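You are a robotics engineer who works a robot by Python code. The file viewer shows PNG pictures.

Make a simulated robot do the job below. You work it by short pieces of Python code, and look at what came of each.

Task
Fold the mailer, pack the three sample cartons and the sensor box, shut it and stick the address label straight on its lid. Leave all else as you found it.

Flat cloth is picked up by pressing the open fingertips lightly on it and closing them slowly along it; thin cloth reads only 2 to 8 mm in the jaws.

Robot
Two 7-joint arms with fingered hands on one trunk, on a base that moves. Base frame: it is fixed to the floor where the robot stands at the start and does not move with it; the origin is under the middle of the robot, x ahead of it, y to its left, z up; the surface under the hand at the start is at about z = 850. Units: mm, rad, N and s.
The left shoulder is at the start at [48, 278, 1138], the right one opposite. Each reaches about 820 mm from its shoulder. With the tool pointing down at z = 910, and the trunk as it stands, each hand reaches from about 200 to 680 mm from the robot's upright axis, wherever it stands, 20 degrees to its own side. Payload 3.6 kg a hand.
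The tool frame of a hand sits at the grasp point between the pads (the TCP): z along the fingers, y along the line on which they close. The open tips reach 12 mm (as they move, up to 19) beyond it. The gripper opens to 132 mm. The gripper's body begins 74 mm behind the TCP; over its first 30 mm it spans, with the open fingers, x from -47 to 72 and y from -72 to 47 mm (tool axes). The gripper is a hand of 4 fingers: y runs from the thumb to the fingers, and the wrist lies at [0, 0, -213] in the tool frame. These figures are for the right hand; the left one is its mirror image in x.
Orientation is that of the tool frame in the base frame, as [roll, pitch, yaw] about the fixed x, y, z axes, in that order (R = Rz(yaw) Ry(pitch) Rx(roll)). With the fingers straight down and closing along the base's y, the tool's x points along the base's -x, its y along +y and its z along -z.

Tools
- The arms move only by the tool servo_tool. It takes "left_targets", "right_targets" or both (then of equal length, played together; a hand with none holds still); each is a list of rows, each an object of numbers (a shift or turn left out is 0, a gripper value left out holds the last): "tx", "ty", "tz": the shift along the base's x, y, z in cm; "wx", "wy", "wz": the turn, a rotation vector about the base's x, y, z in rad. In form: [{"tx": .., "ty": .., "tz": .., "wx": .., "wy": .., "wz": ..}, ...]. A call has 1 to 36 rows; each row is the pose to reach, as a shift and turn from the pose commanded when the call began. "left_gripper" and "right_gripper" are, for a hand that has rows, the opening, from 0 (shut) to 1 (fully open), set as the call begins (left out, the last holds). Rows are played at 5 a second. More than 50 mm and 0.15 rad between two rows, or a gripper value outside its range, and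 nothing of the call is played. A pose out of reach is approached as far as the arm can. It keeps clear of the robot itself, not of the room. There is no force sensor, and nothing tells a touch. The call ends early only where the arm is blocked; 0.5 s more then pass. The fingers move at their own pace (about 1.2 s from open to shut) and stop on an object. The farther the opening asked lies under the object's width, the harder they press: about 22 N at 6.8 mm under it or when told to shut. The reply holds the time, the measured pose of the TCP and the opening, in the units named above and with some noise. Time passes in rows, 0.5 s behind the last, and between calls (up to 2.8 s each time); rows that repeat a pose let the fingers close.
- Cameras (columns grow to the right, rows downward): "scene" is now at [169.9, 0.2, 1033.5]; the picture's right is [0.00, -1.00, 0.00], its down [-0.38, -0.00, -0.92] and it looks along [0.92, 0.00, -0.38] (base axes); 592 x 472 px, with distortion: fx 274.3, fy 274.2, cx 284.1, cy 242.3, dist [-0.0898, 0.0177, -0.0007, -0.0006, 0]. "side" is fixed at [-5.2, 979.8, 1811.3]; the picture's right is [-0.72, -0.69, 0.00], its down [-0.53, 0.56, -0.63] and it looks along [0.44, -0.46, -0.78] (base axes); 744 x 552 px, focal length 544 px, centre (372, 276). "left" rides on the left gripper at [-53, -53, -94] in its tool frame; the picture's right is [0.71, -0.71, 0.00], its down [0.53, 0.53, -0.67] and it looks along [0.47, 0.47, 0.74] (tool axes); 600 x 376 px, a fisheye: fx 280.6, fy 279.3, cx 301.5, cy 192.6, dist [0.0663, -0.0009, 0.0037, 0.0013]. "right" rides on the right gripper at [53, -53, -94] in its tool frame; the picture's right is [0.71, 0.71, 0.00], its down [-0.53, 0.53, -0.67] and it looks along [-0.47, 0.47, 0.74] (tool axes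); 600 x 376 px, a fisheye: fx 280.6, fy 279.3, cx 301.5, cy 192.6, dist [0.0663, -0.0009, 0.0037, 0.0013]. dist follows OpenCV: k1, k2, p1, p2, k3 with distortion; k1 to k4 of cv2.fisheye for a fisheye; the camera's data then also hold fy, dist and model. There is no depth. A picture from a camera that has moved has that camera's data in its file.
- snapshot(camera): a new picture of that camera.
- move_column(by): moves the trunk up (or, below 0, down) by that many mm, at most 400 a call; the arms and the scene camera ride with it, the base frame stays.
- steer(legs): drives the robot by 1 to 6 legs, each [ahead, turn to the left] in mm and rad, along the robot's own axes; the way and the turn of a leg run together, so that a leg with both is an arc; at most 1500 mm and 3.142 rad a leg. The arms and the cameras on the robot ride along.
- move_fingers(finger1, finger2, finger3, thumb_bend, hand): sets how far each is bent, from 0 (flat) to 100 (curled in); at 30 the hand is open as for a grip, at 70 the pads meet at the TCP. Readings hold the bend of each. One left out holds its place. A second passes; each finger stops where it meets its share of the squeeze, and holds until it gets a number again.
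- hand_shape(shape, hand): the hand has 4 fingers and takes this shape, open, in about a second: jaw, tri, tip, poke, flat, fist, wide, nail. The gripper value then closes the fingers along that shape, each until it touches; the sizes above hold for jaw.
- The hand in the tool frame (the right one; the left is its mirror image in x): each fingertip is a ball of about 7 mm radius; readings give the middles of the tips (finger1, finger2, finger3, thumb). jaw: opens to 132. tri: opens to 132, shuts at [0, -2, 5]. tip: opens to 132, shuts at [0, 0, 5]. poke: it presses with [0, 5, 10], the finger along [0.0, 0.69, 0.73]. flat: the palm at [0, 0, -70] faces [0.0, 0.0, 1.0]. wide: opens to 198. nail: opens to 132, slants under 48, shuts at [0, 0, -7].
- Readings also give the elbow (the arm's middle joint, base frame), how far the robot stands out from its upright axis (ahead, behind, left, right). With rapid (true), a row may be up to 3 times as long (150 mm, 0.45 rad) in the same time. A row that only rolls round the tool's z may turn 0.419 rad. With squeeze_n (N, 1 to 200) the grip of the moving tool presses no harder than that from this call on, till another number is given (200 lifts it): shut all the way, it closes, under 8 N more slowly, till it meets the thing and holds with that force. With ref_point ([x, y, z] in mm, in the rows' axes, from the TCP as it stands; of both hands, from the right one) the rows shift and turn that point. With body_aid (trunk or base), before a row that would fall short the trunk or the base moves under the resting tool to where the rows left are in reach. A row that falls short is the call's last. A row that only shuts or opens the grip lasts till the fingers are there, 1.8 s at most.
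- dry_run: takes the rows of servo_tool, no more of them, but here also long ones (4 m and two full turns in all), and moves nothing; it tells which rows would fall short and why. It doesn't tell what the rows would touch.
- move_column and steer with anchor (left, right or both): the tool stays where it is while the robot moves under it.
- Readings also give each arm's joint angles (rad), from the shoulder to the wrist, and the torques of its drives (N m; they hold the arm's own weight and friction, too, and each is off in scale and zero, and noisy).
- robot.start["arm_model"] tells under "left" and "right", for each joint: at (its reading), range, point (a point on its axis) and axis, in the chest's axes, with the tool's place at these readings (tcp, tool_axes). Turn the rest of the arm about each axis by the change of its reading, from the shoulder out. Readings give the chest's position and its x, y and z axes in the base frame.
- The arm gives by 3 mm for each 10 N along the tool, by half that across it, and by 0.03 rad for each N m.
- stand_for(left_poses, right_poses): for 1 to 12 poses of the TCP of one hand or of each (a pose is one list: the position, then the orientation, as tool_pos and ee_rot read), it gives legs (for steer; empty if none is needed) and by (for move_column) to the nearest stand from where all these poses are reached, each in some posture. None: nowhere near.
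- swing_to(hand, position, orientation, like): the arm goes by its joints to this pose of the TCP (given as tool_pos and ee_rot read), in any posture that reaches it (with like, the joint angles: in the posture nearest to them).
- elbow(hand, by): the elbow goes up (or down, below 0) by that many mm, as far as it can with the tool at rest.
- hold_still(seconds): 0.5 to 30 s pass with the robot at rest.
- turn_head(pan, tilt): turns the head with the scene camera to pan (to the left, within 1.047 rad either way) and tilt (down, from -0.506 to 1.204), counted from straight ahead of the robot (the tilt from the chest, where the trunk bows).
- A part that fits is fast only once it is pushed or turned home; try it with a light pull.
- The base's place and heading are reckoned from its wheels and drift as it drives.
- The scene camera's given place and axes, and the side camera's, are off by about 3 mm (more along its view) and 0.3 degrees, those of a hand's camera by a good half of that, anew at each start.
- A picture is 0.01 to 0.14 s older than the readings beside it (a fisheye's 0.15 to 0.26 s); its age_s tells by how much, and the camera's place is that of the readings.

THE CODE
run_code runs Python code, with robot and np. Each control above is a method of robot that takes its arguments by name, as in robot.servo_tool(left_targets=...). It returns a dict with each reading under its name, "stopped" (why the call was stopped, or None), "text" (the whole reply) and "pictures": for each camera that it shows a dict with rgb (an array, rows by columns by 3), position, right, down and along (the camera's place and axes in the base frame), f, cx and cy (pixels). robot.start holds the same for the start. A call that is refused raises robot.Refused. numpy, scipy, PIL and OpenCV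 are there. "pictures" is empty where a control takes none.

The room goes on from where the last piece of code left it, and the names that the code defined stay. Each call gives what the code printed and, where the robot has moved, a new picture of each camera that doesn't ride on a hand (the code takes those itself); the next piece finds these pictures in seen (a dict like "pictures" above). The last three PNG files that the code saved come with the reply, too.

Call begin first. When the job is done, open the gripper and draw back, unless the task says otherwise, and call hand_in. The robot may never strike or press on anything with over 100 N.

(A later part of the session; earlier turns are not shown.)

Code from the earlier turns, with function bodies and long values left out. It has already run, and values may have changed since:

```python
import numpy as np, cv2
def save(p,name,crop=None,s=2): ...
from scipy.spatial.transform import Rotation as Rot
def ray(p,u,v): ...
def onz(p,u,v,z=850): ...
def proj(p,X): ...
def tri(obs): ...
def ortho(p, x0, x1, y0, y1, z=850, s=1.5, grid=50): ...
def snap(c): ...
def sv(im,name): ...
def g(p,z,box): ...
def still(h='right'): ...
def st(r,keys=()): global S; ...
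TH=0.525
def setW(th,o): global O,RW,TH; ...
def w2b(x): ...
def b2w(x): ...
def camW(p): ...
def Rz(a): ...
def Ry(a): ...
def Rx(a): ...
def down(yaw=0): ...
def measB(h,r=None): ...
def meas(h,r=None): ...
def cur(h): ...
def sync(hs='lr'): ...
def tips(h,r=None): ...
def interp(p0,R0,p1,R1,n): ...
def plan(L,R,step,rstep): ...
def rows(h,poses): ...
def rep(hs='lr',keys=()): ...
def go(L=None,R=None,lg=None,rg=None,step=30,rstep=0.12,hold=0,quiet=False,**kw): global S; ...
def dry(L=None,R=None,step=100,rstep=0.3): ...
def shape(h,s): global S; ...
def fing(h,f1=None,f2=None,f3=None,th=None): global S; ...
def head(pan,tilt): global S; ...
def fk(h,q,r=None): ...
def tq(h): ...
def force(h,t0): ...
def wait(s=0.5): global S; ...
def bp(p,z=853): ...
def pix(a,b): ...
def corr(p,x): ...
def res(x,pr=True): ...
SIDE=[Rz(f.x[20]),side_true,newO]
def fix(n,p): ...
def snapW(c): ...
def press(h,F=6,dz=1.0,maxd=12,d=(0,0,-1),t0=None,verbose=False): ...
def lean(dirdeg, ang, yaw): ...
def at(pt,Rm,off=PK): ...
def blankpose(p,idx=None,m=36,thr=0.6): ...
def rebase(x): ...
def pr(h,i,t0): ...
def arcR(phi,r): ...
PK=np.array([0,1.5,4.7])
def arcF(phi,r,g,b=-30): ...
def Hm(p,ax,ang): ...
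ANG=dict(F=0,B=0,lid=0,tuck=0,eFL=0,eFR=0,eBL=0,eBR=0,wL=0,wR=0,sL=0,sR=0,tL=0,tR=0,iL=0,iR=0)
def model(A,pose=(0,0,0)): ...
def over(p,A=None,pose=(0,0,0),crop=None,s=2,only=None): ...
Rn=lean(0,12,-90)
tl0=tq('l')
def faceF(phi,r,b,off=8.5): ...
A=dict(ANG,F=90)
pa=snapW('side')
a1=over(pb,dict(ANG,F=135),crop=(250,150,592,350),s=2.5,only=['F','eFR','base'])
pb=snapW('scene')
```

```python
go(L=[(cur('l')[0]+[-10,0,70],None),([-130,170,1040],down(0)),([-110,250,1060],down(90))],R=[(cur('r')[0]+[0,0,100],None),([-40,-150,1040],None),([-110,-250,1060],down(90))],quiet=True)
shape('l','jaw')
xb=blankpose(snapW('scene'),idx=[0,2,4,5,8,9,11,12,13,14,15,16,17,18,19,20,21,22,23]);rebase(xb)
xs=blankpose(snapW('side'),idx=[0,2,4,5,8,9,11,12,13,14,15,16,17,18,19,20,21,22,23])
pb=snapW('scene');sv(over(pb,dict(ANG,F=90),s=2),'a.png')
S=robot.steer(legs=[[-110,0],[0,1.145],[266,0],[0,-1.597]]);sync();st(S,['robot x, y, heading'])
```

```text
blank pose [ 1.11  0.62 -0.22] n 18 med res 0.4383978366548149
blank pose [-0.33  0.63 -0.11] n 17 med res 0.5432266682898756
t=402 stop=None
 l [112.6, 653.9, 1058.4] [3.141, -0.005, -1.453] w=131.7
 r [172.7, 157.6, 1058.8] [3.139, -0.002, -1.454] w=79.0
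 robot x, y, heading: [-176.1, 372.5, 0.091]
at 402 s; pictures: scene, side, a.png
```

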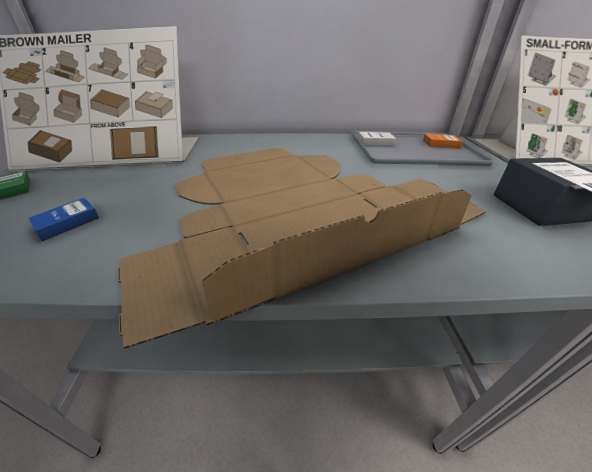

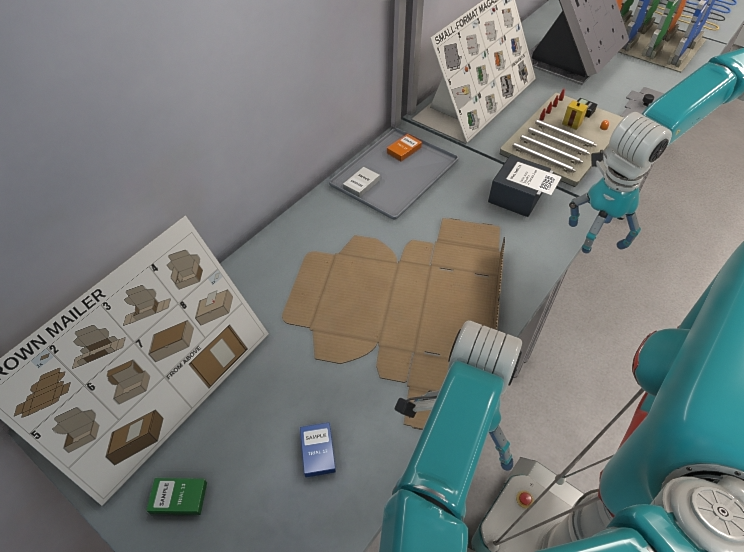

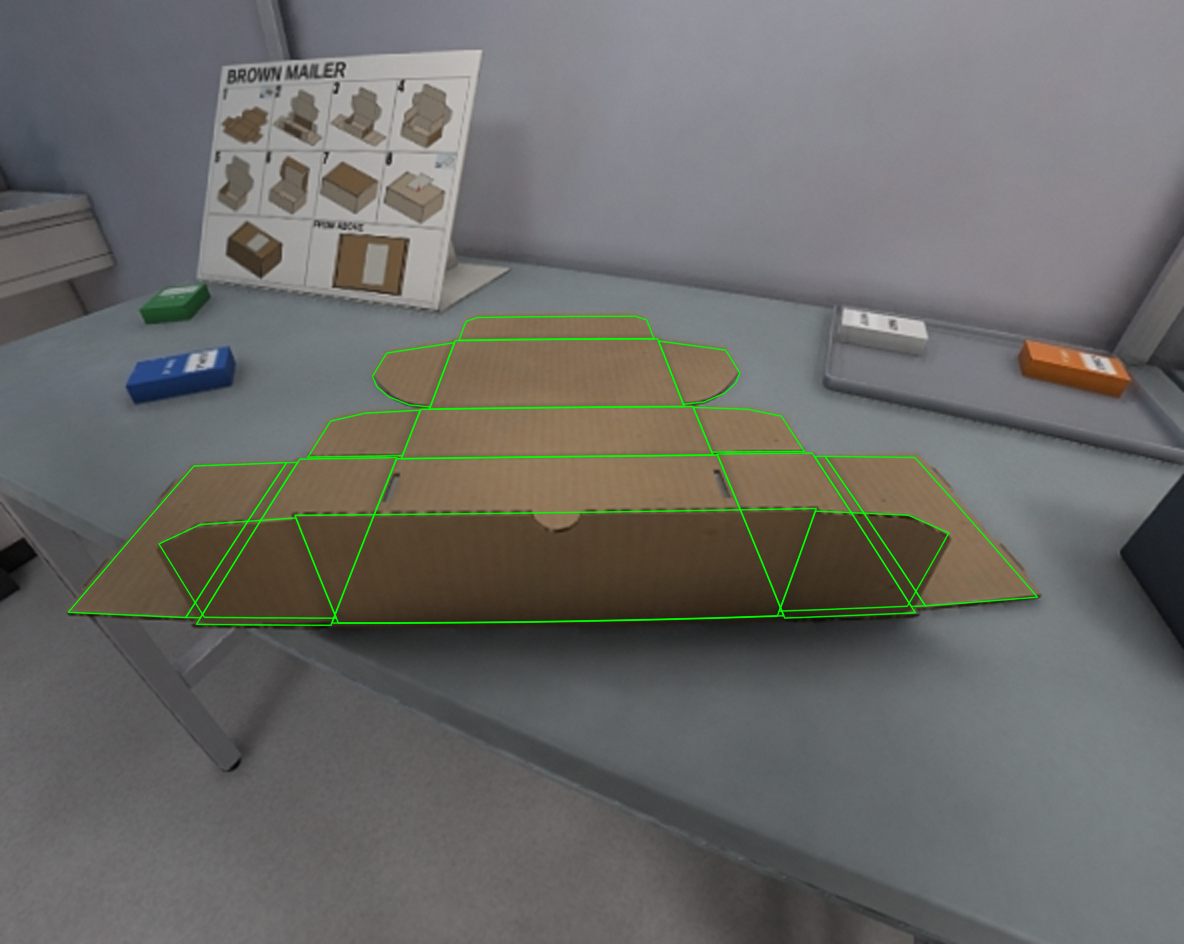

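```python
IDX=[0,2,4,5,8,9,11,12,13,14,15,16,17,18,19,20,21,22,23,24]
def regside(xs,xb):
    # make the side camera agree with the robot's own cameras
    Rm,a,b=SIDE;pa=w2b([xs[0],xs[1],0]);pb=w2b([xb[0],xb[1],0]);dR=Rz(xb[2]-xs[2])
    SIDE[0]=dR@Rm;SIDE[2]=dR@(b-pa)+pb
xb=blankpose(snapW('scene'),idx=IDX);xs=blankpose(snapW('side'),idx=IDX)
regside(xs,xb);rebase(xb)
go(R=[([-76.5,-35,1000],down(135))],rg=0.5,hold=1)
go(R=([-76.5,-35,905],None),step=20,hold=1)
go(rg=0,hold=6,squeeze_n=10)
print(S['right_fingertips'])
```

```text
blank pose [-12.16  -8.31  -0.56] n 18 med res 0.7149502162426309
blank pose [-0.53  0.51 -0.08] n 16 med res 0.6966608811570438
  r [ -78.3  -34.3 1001.2] err [-1.8  0.7  1.2] rerr [ 0.1  0.1 -0. ] w 64.9 q [ 1.59  0.8  -1.44  1.78 -1.46  1.41  0.04]
  r [-76.2 -34.4 905. ] err [0.3 0.6 0. ] rerr [ 0.1  0.1 -0. ] w 64.9 q [ 1.44  0.72 -1.53  1.73 -1.62  1.28  0.05]
  r [-76.2 -34.5 904.8] err [ 0.3  0.5 -0.2] rerr [ 0.   0.2 -0. ] w 2.1 q [ 1.44  0.72 -1.53  1.73 -1.62  1.28  0.05]
[[8.1, 0.0, 5.7], [0.0, 7.8, 5.6], [-8.7, 0.1, 5.3], [0.1, -7.6, 5.4]]
at 410 s; pictures: scene, side
```

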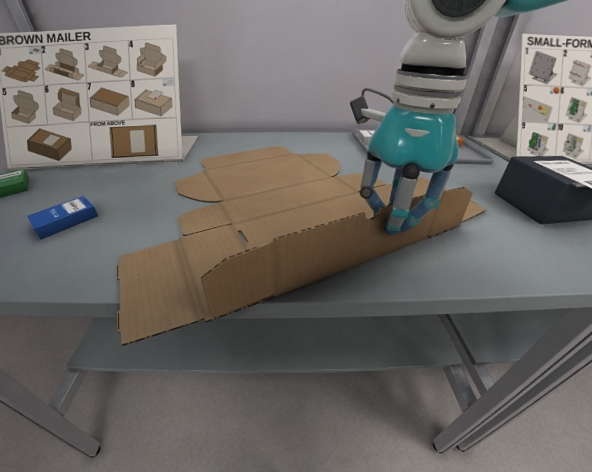

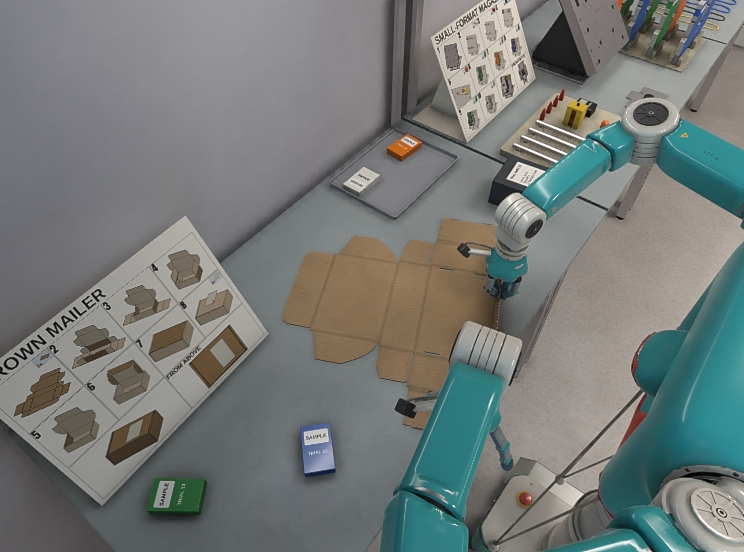

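```python
p=snapW('scene')
g_=p['rgb'].astype(float).mean(2)
E=[]
for u in (40,80,330,400,480,550):
    col=cv2.GaussianBlur(g_[:,u-5:u+6],(0,0),1).mean(1);d=np.diff(col)[285:312];v=285+np.argmin(d)+0.5
    E.append(w2b(onz(p,u,v,850)));print(u,v,E[-1])
E=np.array(E);k=np.polyfit(E[:,1],E[:,0],1);print(k,np.degrees(np.arctan(-k[0])))
```

```text
40 301.5 [155.04 680.84 850.  ]
80 302.5 [159.83 631.98 850.  ]
330 304.5 [186.18 359.2  850.  ]
400 301.5 [196.17 282.84 850.  ]
480 311.5 [187.61 197.87 850.  ]
550 295.5 [216.28  99.22 850.  ]
[ -0.09 218.59] 5.338159876152418
at 410 s; pictures: none, as the robot has not moved
```

```python
def carry(h,th2,o2,n=12,**kw):
    p,Rm=cur(h);d=np.degrees(th2-TH);o=b2w([o2[0],o2[1],0]);wp=[]
    for k in range(1,n+1):
        s=k/n;wp.append((Rz(d*s)@p+o*s,Rz(d*s)@Rm))
    ok=go(**{h.upper():wp},step=12,hold=2,**kw);setW(th2,o2);return ok
carry('r',0.094,(202,407),n=16)
head(0,0.7)
xb=blankpose(snapW('scene'),idx=IDX);xs=blankpose(snapW('side'),idx=IDX)
```

```text
r [-159.7  111.7  906.3] err [0.3 2.1 1.3] rerr [-0.1  0.2  0. ] w 2.0 q [ 1.45  0.46 -1.53  2.02 -1.76  1.36  1.07]
blank pose [0.94 3.08 0.83] n 12 med res 0.37622318158133794
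blank pose [1.71 2.98 1.11] n 14 med res 0.6109423076425315
at 415 s; pictures: scene, side
```

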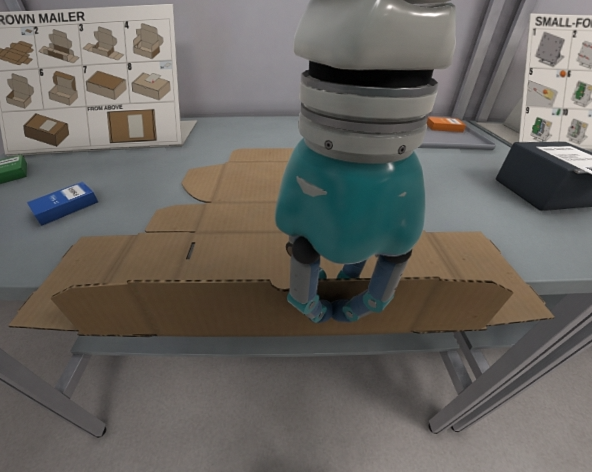

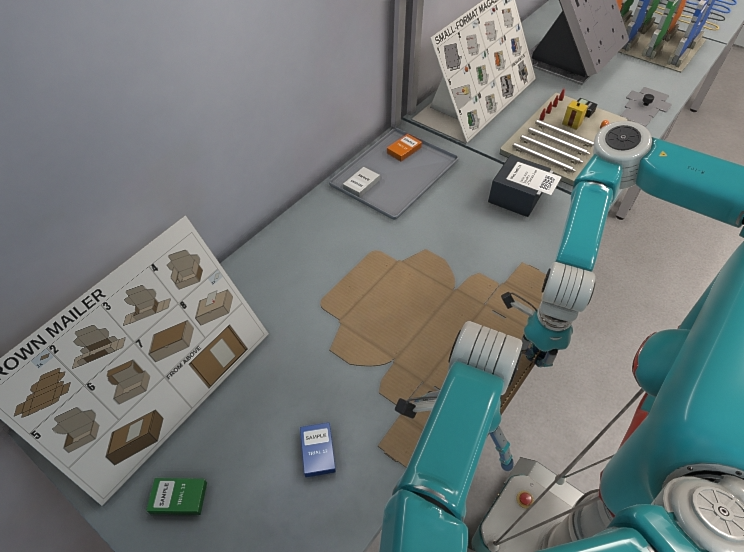

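```python
rebase(xb)
shape('l','poke')
RL=lean(-90,20,180)
go(L=[([50,260,1020],down(135)),at([244,215,930],RL,PK)],hold=1)
pR0,RR0=cur('r')
def tiltpose(t):
    Rm=Ry(-t);c=np.array([-21,0,850.]);return (c+Rm@(pR0-c),Rm@RR0)
go(R=[tiltpose(t) for t in (3,6,9,12,14)],step=5,hold=2)
save(snapW('left'),'a.png')
```

```text
l [243.7 216.7 933.2] err [-0.3 -1.3 -0.7] rerr [ 0.1 -0.1 -0.1] w 0.0 q [ 1.35  0.64 -1.32  0.75 -1.23  1.29  1.87]
  r [-89.6 -37.  891.4] err [ 0.  -0.   1.8] rerr [-0.1  0.3 -0. ] w 1.9 q [ 1.48  0.39 -1.65  2.17 -2.07  1.42  1.36]
at 422 s; pictures: scene, side, a.png
```

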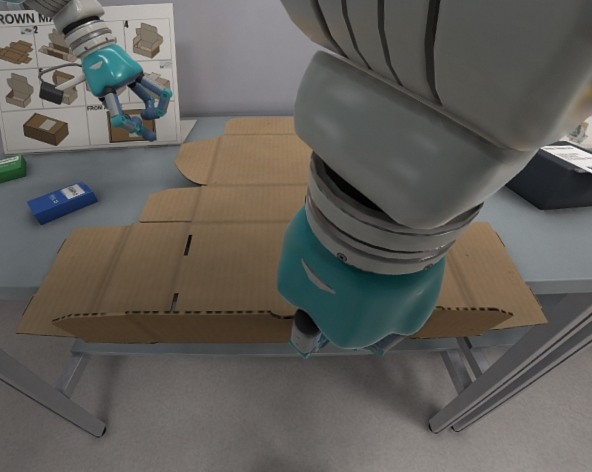

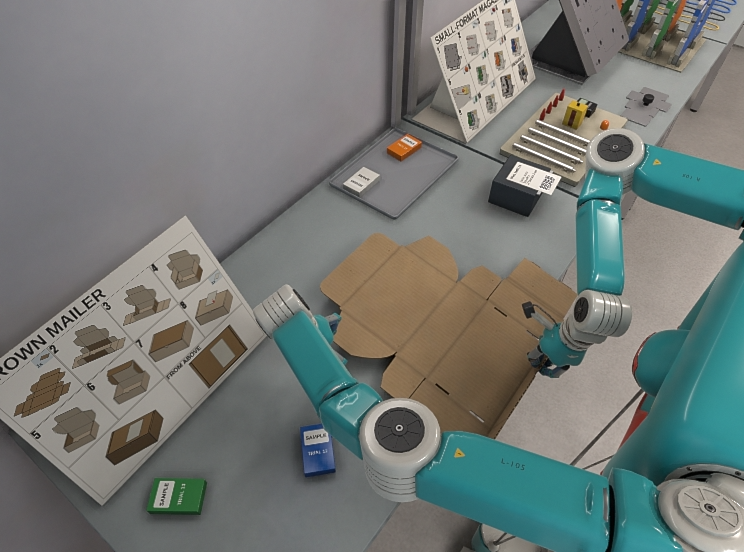

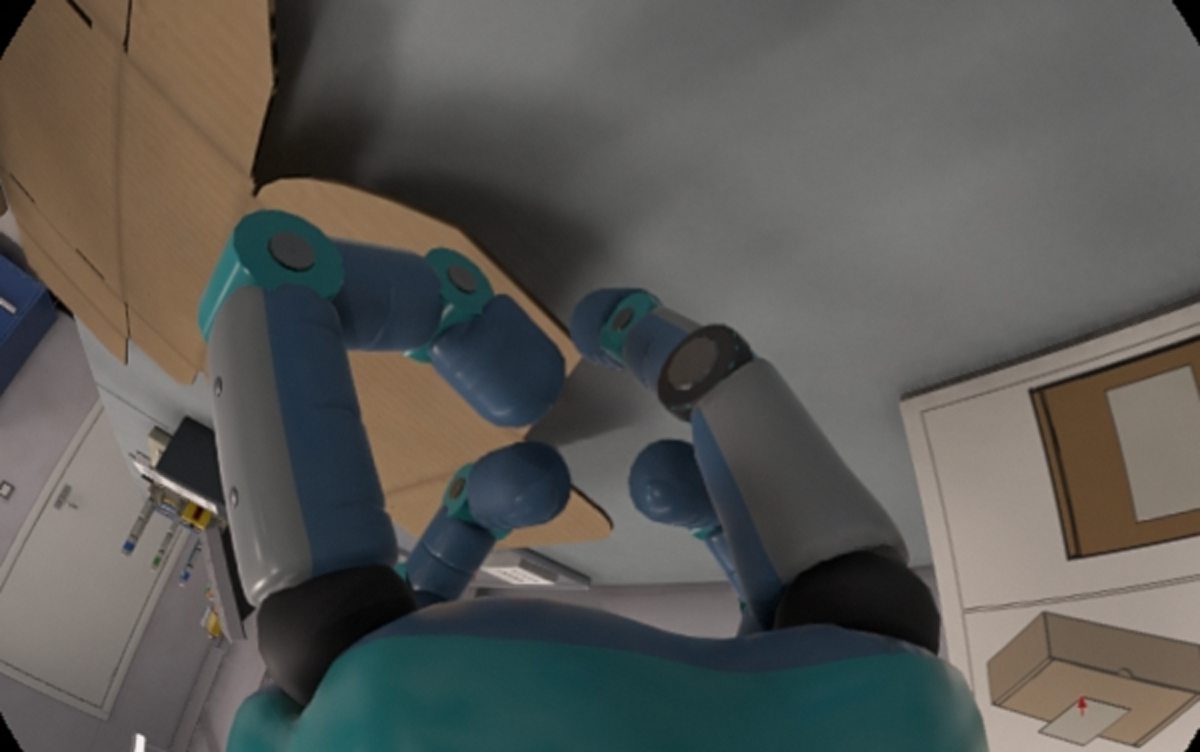

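```python
pl=snapW('left');ps=snapW('scene');pd=snapW('side')
def onb(p,u,v,b):
    o,d=ray(p,u,v);return o+d*(b-o[1])/d[1]
def ona(p,u,v,a):
    o,d=ray(p,u,v);return o+d*(a-o[0])/d[0]
print(onb(pl,457/2,230/2,176),onb(pl,582/2,358/2,176))
print(tri([(pl,457/2,230/2),(ps,175,160)]),tri([(pl,582/2,358/2),(ps,181,145)]))
```

```text
[213.82 176.   893.35] [267.84 176.   903.76]
(array([214.29, 175.73, 894.3 ]), [1.0, 1.0]) (array([266.61, 177.42, 902.79]), [1.9, 1.9])
at 422 s; pictures: none, as the robot has not moved
```

```python
go(L=[at([241,200,884],RL,PK),at([241,165,884],RL,PK)],step=10,quiet=True)
go(L=at([243,165,861],RL,PK),R=tiltpose(5),step=4,rstep=0.03,quiet=True)
go(R=tiltpose(0),step=4,rstep=0.03,quiet=True)
go(rg=0.35,hold=4,squeeze_n=200,quiet=True)
go(R=(cur('r')[0]+[0,0,70],None),quiet=True)
RH=lean(25,30,135)
JC=np.array([0,0,5.])
go(R=[([50,-60,975],down(135)),at([225,-30,905],RH,JC)],rg=0,hold=1)
save(snapW('left'),'a.png',s=1.5)
```

```text
r [221.4 -32.4 909.6] err [-1.3 -1.4  0.3] rerr [0.2 0.4 0.2] w 0.2 q [ 1.4   0.44 -1.47  1.25 -2.01  0.92  0.46]
at 434 s; pictures: scene, side, a.png
```

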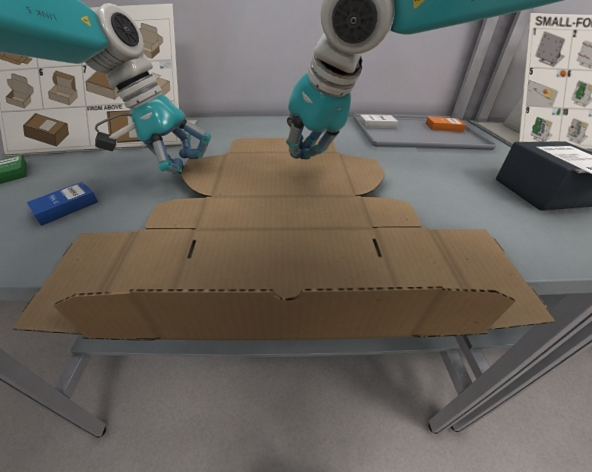

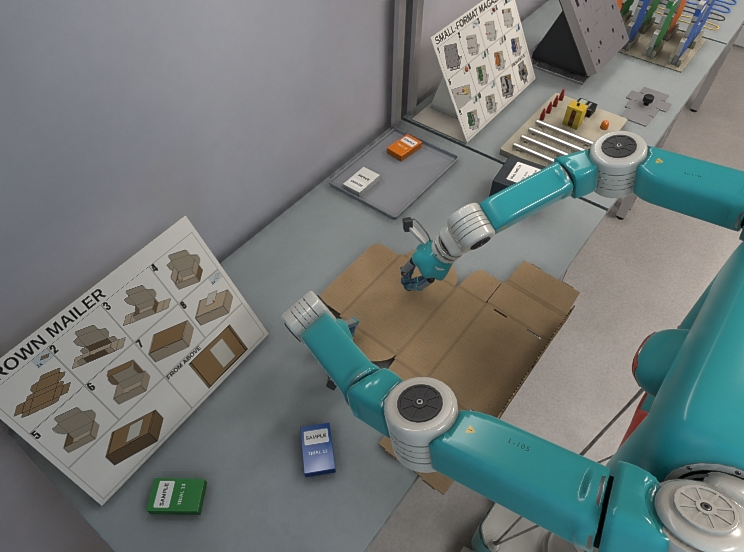

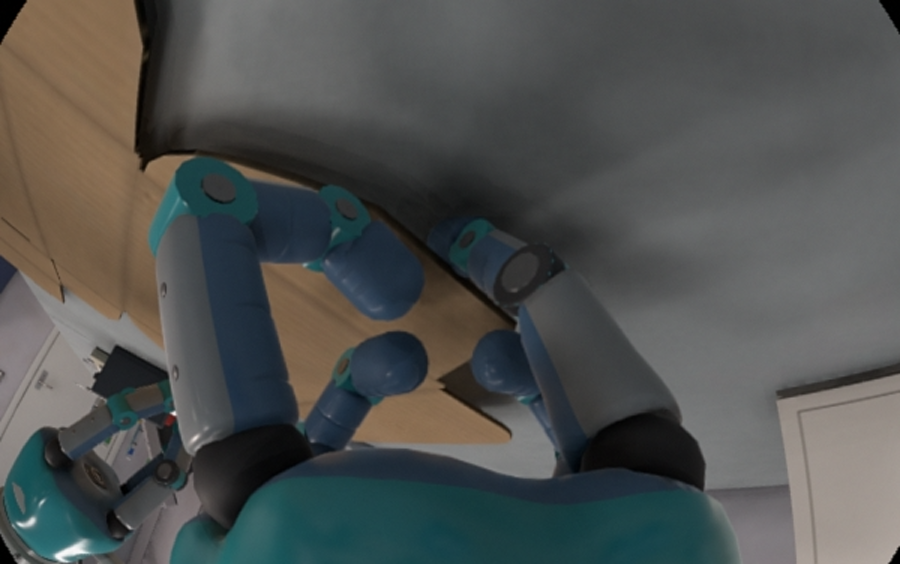

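```python
IDB=[0,2,4,5,11,13,15,16]
xb=blankpose(snapW('scene'),idx=IDB+[8,9,22,23]);xs=blankpose(snapW('side'),idx=IDB+[8,9,22,23,1,3])
rebase(xb)
print(tips('l')[3])
go(L=at([243,160,860],RL,PK),step=3,quiet=True)
go(R=at([225,-30,868],RH,JC),step=8,hold=1,quiet=True)
press('r',14,dz=2,maxd=20)
tl0=tq('l')
def faceS(s,b0,phi,r,a,off=8.5,z0=851.5):
    ph=np.radians(phi);return np.array([a,s*(b0+r*np.cos(ph)+off*np.sin(ph)),z0+r*np.sin(ph)-off*np.cos(ph)])
for phi in (30,45,60,75,90,102):
    go(L=at(faceS(1,109,phi,55,243),RL,PK),step=6,quiet=True);print(phi,end=' ');pr('l',3,tl0)
sv(over(snapW('scene'),dict(ANG,F=90,wL=98),crop=(100,50,420,260),s=3),'a.png')
```

```text
blank pose [ 6.77  1.23 -0.08] n 12 med res 4.547032775337357
blank pose [ 1.98 -6.53  0.11] n 10 med res 1.408239351107241
[236.1  163.99 858.03]
press r at [222.73 -31.06 860.33] meas [221.34 -27.92 867.2 ] F [-3.97 -2.32 14.87]
30 [243.   163.9  875.54] [242.36 162.56 868.09] [-0.86 -0.43 -0.58] [0.2, 0.1, 5.9]
45 [243.   156.92 888.28] [243.18 157.93 881.05] [-0.18  0.76 -0.37] [0.1, -0.9, 6.0]
60 [243.   146.88 898.78] [241.38 145.1  893.56] [ 0.55  1.07 -1.42] [0.4, 1.3, 5.2]
75 [243.   134.46 906.33] [240.93 132.02 901.4 ] [-0.09  2.26  1.28] [0.1, 0.9, 4.9]
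90 [243.   120.52 910.4 ] [240.87 119.25 906.2 ] [-0.62  1.34  0.98] [0.1, 0.9, 4.9]
102 [243.   108.9  910.97] [241.14 106.85 907.5 ] [-0.87  1.04  2.25] [0.1, 0.9, 4.9]
at 446 s; pictures: scene, side, a.png
```

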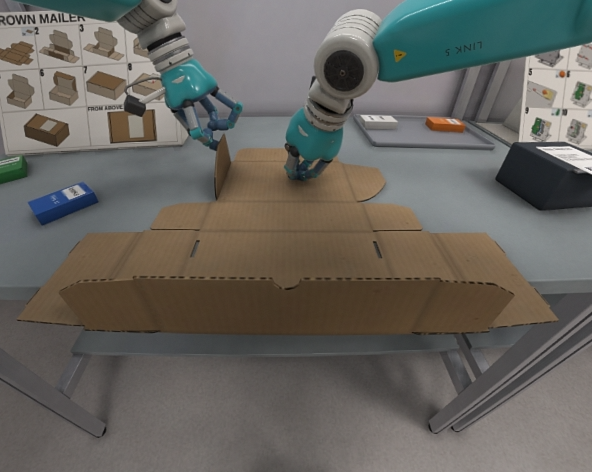

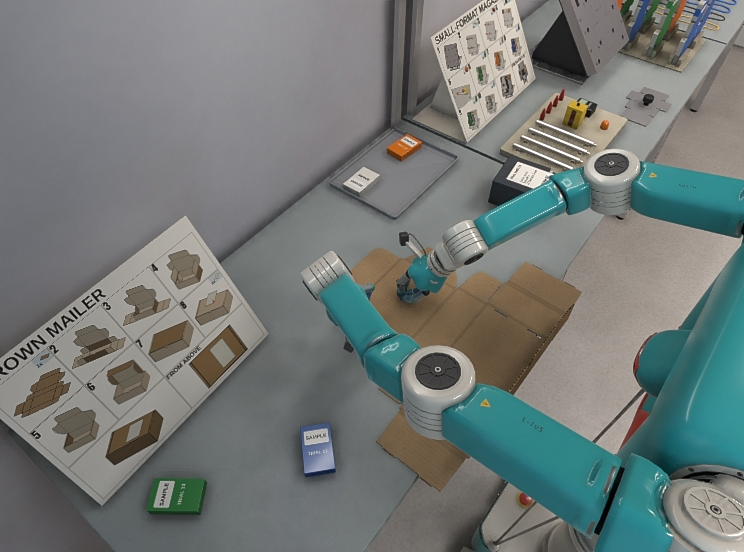

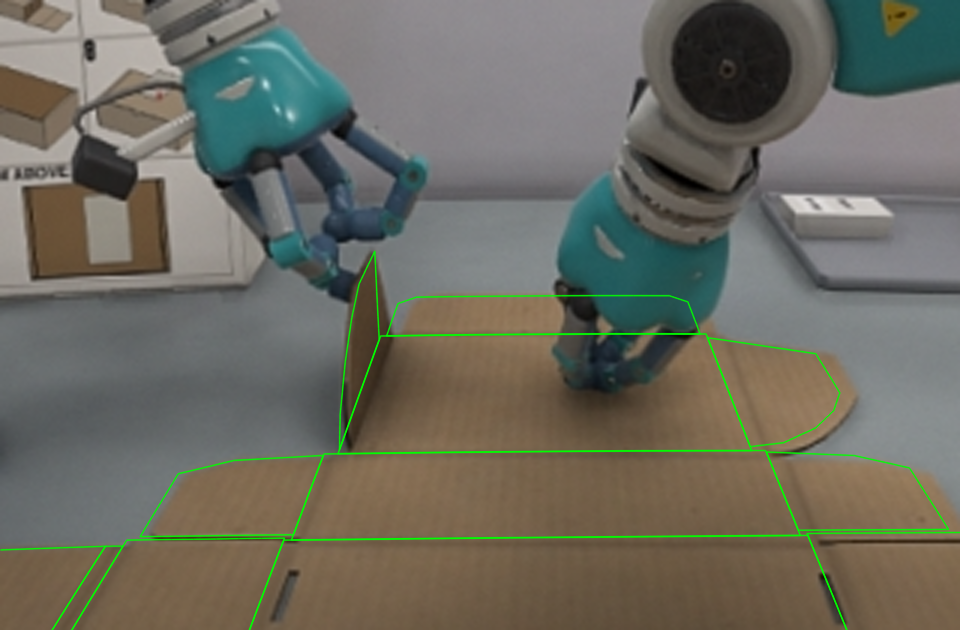

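```python
xb=blankpose(snapW('scene'),idx=IDB+[8,9,22,23,19,21]);rebase(xb)
xb=blankpose(snapW('scene'),idx=IDB+[8,9,22,23,19,21]);rebase(xb)
def wingang(p,s,name,A=None,cands=range(30,125,1)):
    pass
go(L=at(faceS(1,109,100,55,243),RL,PK),step=6,quiet=True)
i0=over(snapW('scene'),dict(ANG,F=90,wL=98),crop=(150,110,280,215),s=4,only=['wL','lid'])
go(L=[at(faceS(1,109,ph,55,243),RL,PK) for ph in (80,60,40,35)],step=6,hold=2,quiet=True)
p1=snapW('scene');i1=over(p1,dict(ANG,F=90,wL=55),crop=(150,110,280,215),s=4,only=['wL','lid'])
go(L=[at(faceS(1,109,ph,55,243),RL,PK) for ph in (60,80,100)],step=6,quiet=True)
wait(30)
go(L=[at(faceS(1,109,ph,55,243),RL,PK) for ph in (80,60,40,35)],step=6,hold=2,quiet=True)
p2=snapW('scene');i2=over(p2,dict(ANG,F=90,wL=55),crop=(150,110,280,215),s=4,only=['wL','lid'])
sv(np.hstack([i0,i1,i2]),'a.png')
```

```text
blank pose [-4.97 -4.79 -1.01] n 12 med res 0.5582931591762161
blank pose [-0.18 -0.   -0.07] n 12 med res 0.4071861945040709
at 487 s; pictures: scene, side, a.png
```

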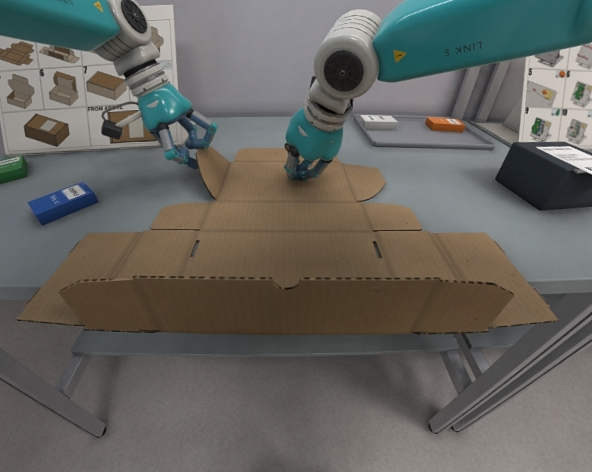

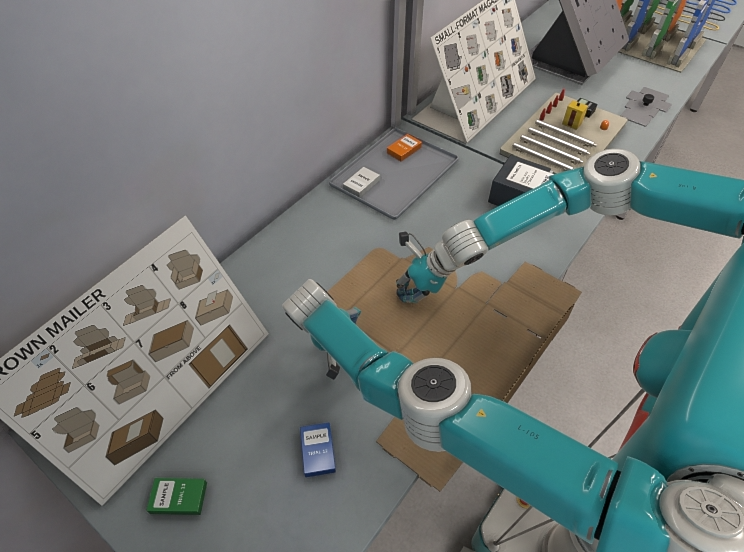

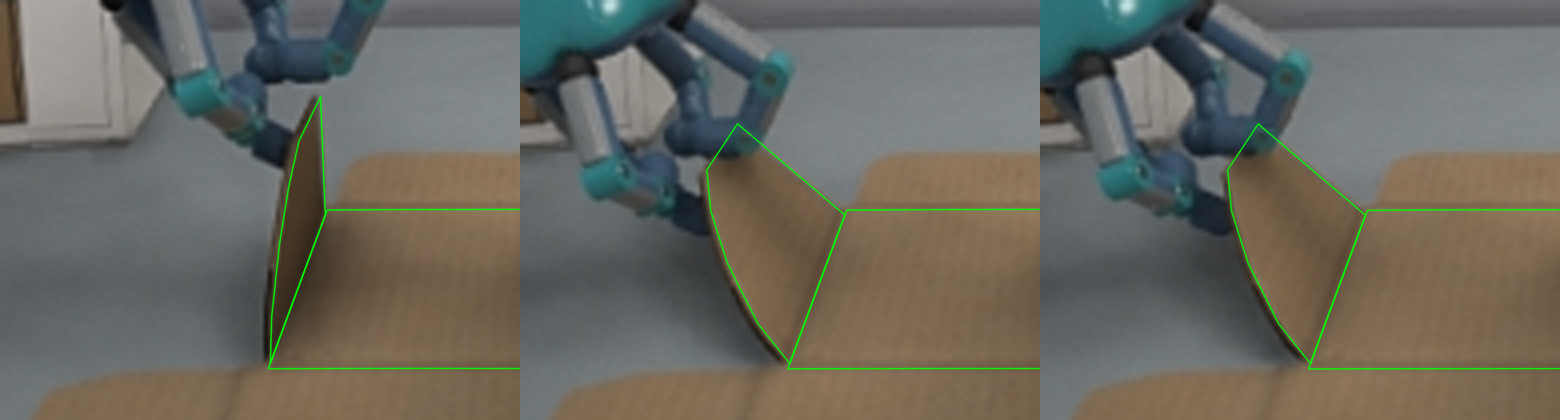

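```python
go(L=(cur('l')[0]+[0,25,8],None),step=8,hold=2,quiet=True)
go(L=(cur('l')[0]+[0,35,20],None),step=15,hold=2,quiet=True)
p2=snapW('scene');sv(np.hstack([over(p2,dict(ANG,F=90,wL=w),crop=(150,110,280,215),s=4,only=['wL','lid']) for w in (52,60)]),'a.png')
```

```text
at 489 s; pictures: scene, side, a.png
```

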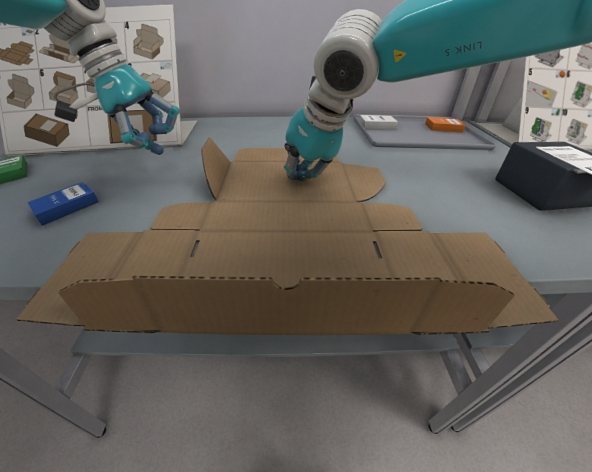

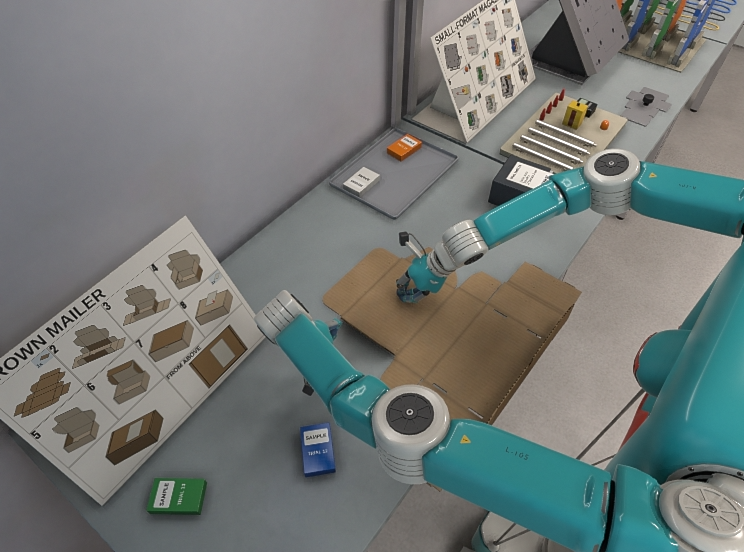

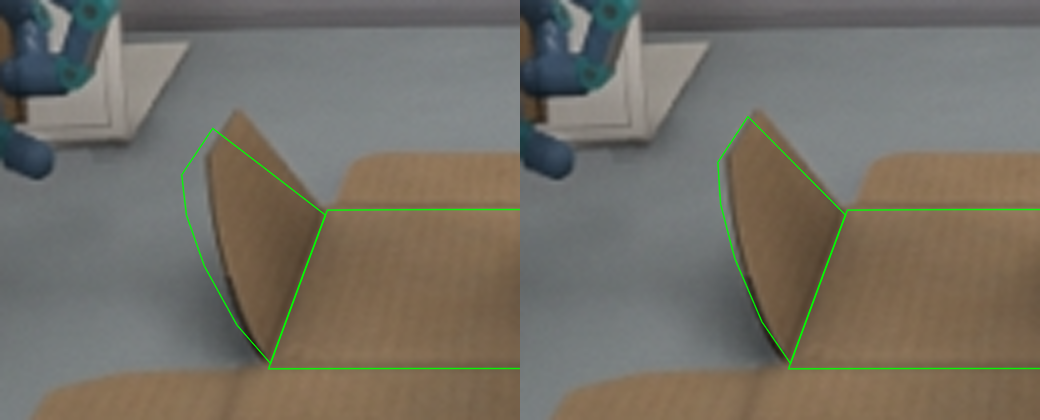

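```python
ANG.update(F=90,wL=65)
go(R=[(cur('r')[0]+[0,0,60],None),([120,-220,980],down(90))],L=([100,220,1000],down(135)),quiet=True)
shape('l','jaw');shape('r','poke')
RR=lean(90,20,0)
go(L=([-76.5,40,1000],down(45)),R=at([241,-215,930],RR,PK),lg=0.4,hold=1)
go(L=([-76.5,40,905],None),step=20,hold=1,quiet=True)
go(lg=0,hold=5,squeeze_n=10,quiet=True)
pL0,RL0=cur('l')
def tiltL(t,f=0.5):
    Rm=Ry(-t);c=np.array([-22,0,850.]);return (c+Rm@(pL0-[0,0,5]-c)+Ry(-t*f)@[0,0,5],Ry(-t*f)@RL0)
go(L=[tiltL(t) for t in (3,6,9,12,14)],step=5,hold=2)
pr_=snapW('right');save(pr_,'a.png')
```

```text
l [-77.5  40.4 998.4] err [-1.   0.4 -1.6] rerr [-0.1 -0.2  0. ] w 53.1 q [ 1.64  0.58 -1.41  2.1  -1.52  1.41  1.06]
  r [ 237.9 -218.8  933.5] err [-3.1 -0.8 -0.4] rerr [0.  0.1 0. ] w 0.2 q [ 1.35  0.63 -1.31  0.74 -1.24  1.31  1.86]
  l [-88.6  40.8 889.8] err [-1.   0.8 -0.5] rerr [ 0.2 -0.1 -0.2] w 4.6 q [ 1.48  0.44 -1.63  2.12 -1.94  1.34  1.24]
at 506 s; pictures: scene, side, a.png
```

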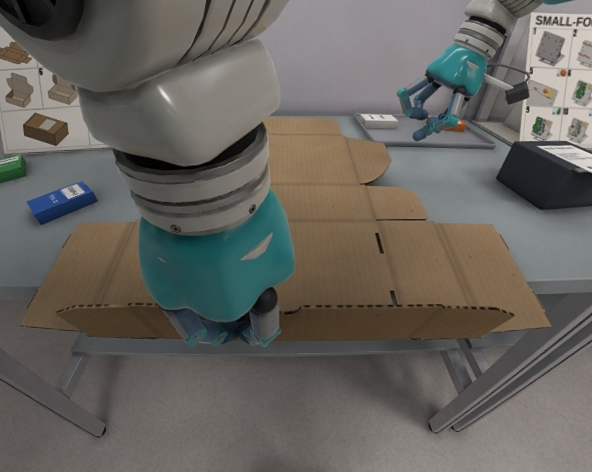

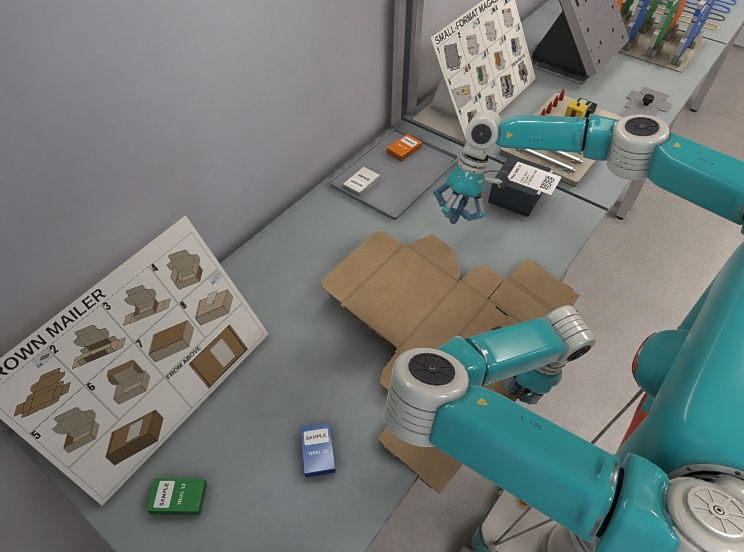

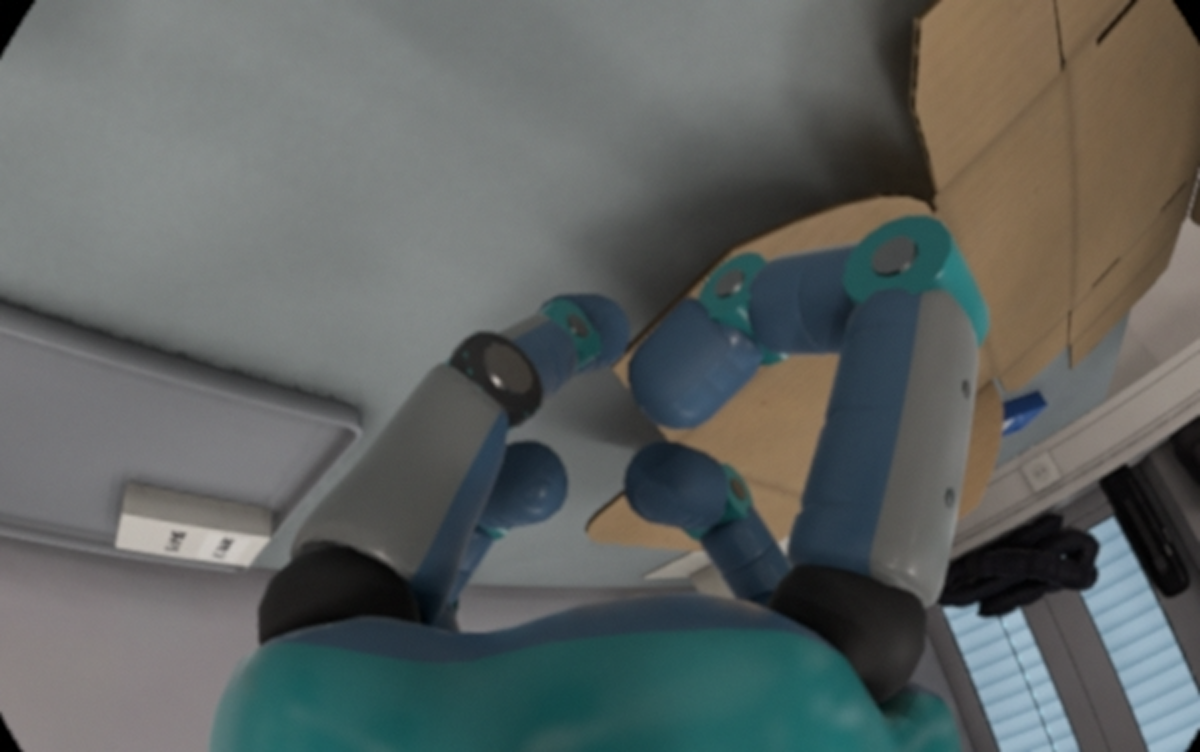

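```python
ps=snapW('scene')
print(tri([(pr_,735/2,250/2),(ps,390,157)]),tri([(pr_,613/2,368/2),(ps,383,142)]))
go(R=[at([241,-200,886],RR,PK),at([241,-164,886],RR,PK)],step=10,quiet=True)
go(R=at([243,-162,861],RR,PK),L=tiltL(5),step=4,rstep=0.03,quiet=True)
go(L=tiltL(0),step=4,rstep=0.03,quiet=True)
go(lg=0.35,hold=4,squeeze_n=200,quiet=True)
go(L=(cur('l')[0]+[0,0,70],None),quiet=True)
LH=lean(-20,30,45)
go(L=[([50,40,990],down(45)),at([225,25,930],LH,JC),at([225,25,895],LH,JC)],lg=0,hold=1,quiet=True)
go(L=at([225,25,868],LH,JC),step=6,hold=1,quiet=True)
press('l',14,dz=2,maxd=20)
xb=blankpose(snapW('scene'),idx=IDB+[8,9,22,23]);rebase(xb)
print(tips('r')[3])
save(snapW('right'),'a.png',s=1.5)
```

```text
(array([ 212.96, -172.26,  896.92]), [2.4, 2.4]) (array([ 265.79, -173.17,  904.12]), [1.0, 1.0])
press l at [222.65  25.86 860.33] meas [222.97  25.33 866.9 ] F [-3.09  1.81 15.5 ]
blank pose [4.01 3.74 0.58] n 11 med res 0.8479248753904258
[ 235.51 -169.72  859.35]
at 523 s; pictures: scene, side, a.png
```

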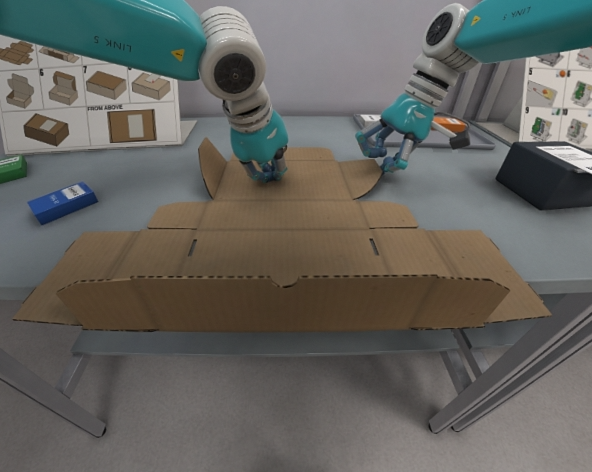

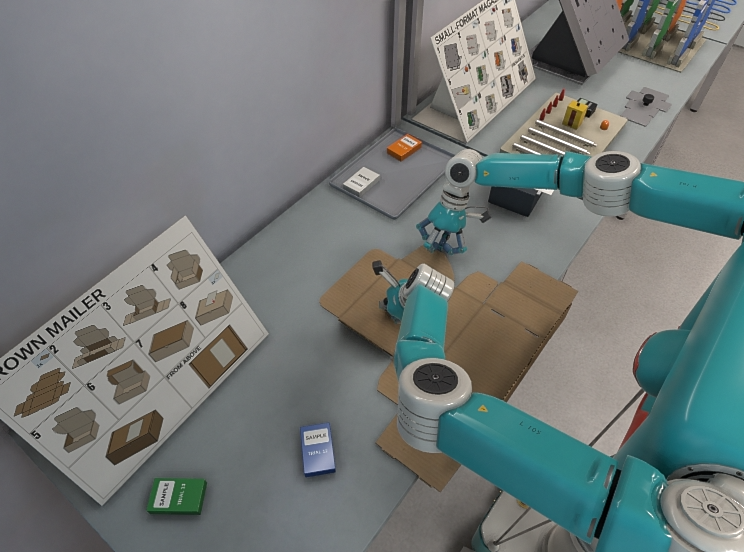

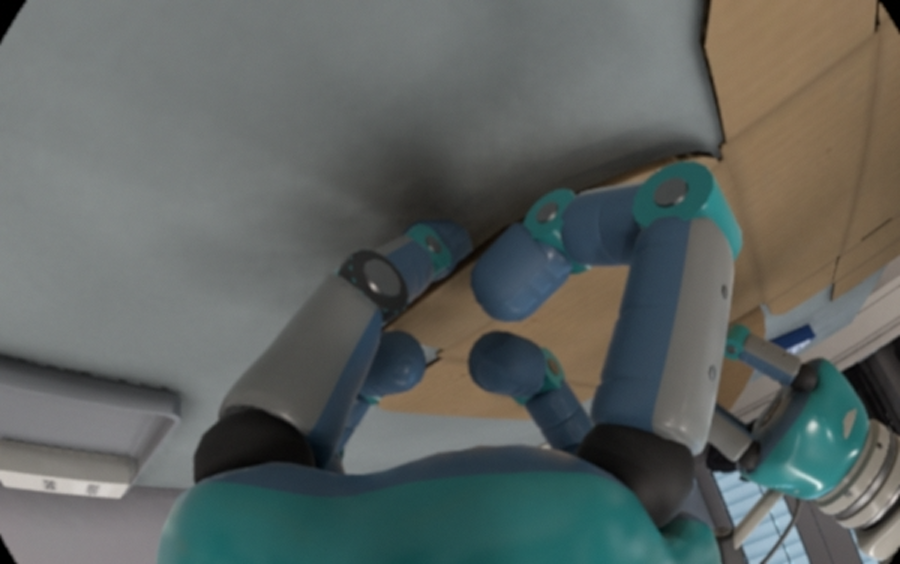

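```python
go(R=at([241,-160,861],RR,PK),step=3,quiet=True)
def relR():
    go(R=[at(faceS(-1,109,ph,55,241),RR,PK) for ph in (80,62)]+[at(faceS(-1,109,62,55,241)+[0,-35,5],RR,PK)],step=8,hold=2,quiet=True)
def foldR(phs): go(R=[at(faceS(-1,109,ph,55,241),RR,PK) for ph in phs],step=8,quiet=True)
cr=(310,110,440,215)
foldR((30,45,60,75,90,100))
i0=over(snapW('scene'),dict(ANG,wR=98),crop=cr,s=4,only=['wR','lid'])
relR();i1=over(snapW('scene'),dict(ANG,wR=60),crop=cr,s=4,only=['wR','lid'])
foldR((62,80,100));wait(30)
relR();i2=over(snapW('scene'),dict(ANG,wR=60),crop=cr,s=4,only=['wR','lid'])
sv(np.hstack([i0,i1,i2]),'a.png')
```

```text
at 566 s; pictures: scene, side, a.png
```

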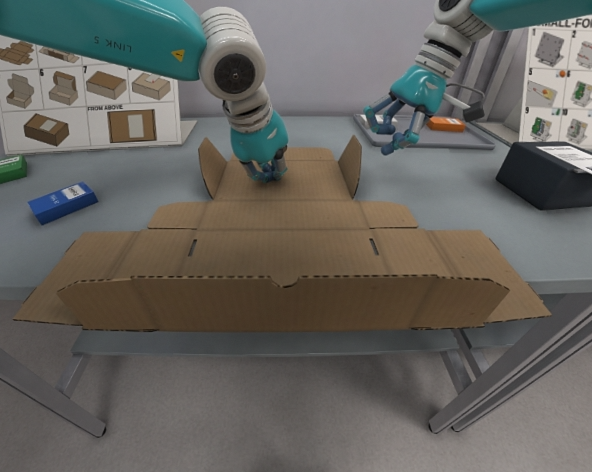

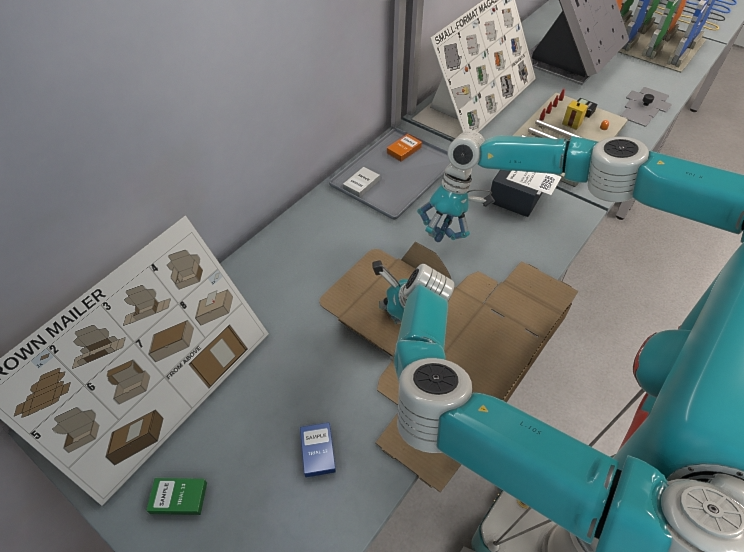

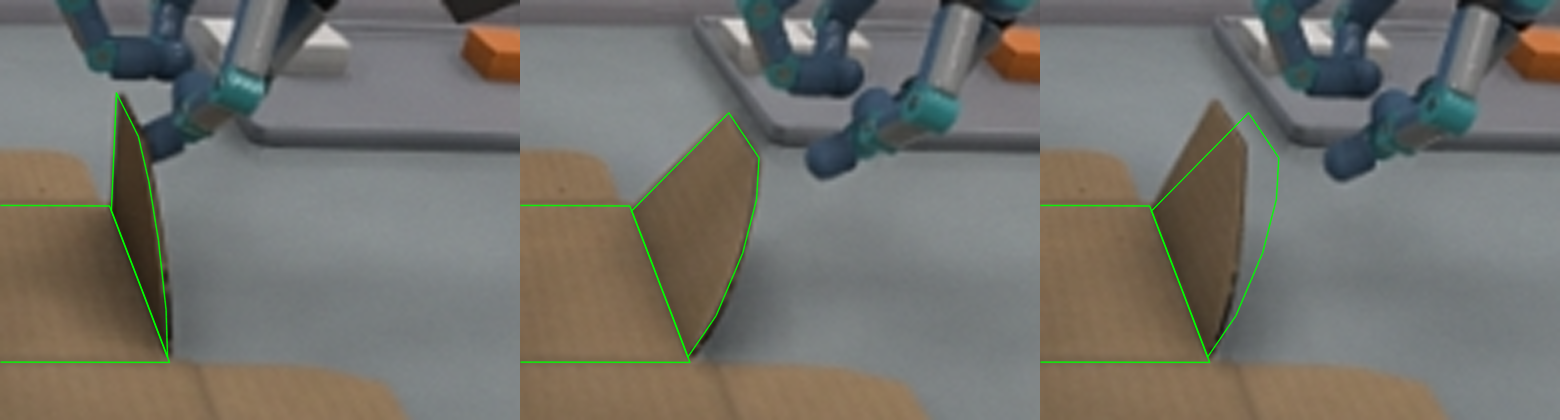

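```python
foldR((62,80,100))
for i in range(4): wait(30)
relR();p=snapW('scene')
sv(np.hstack([over(p,dict(ANG,wR=w),crop=cr,s=4,only=['wR','lid']) for w in (76,84,92)]),'a.png')
```

```text
at 691 s; pictures: scene, side, a.png
```

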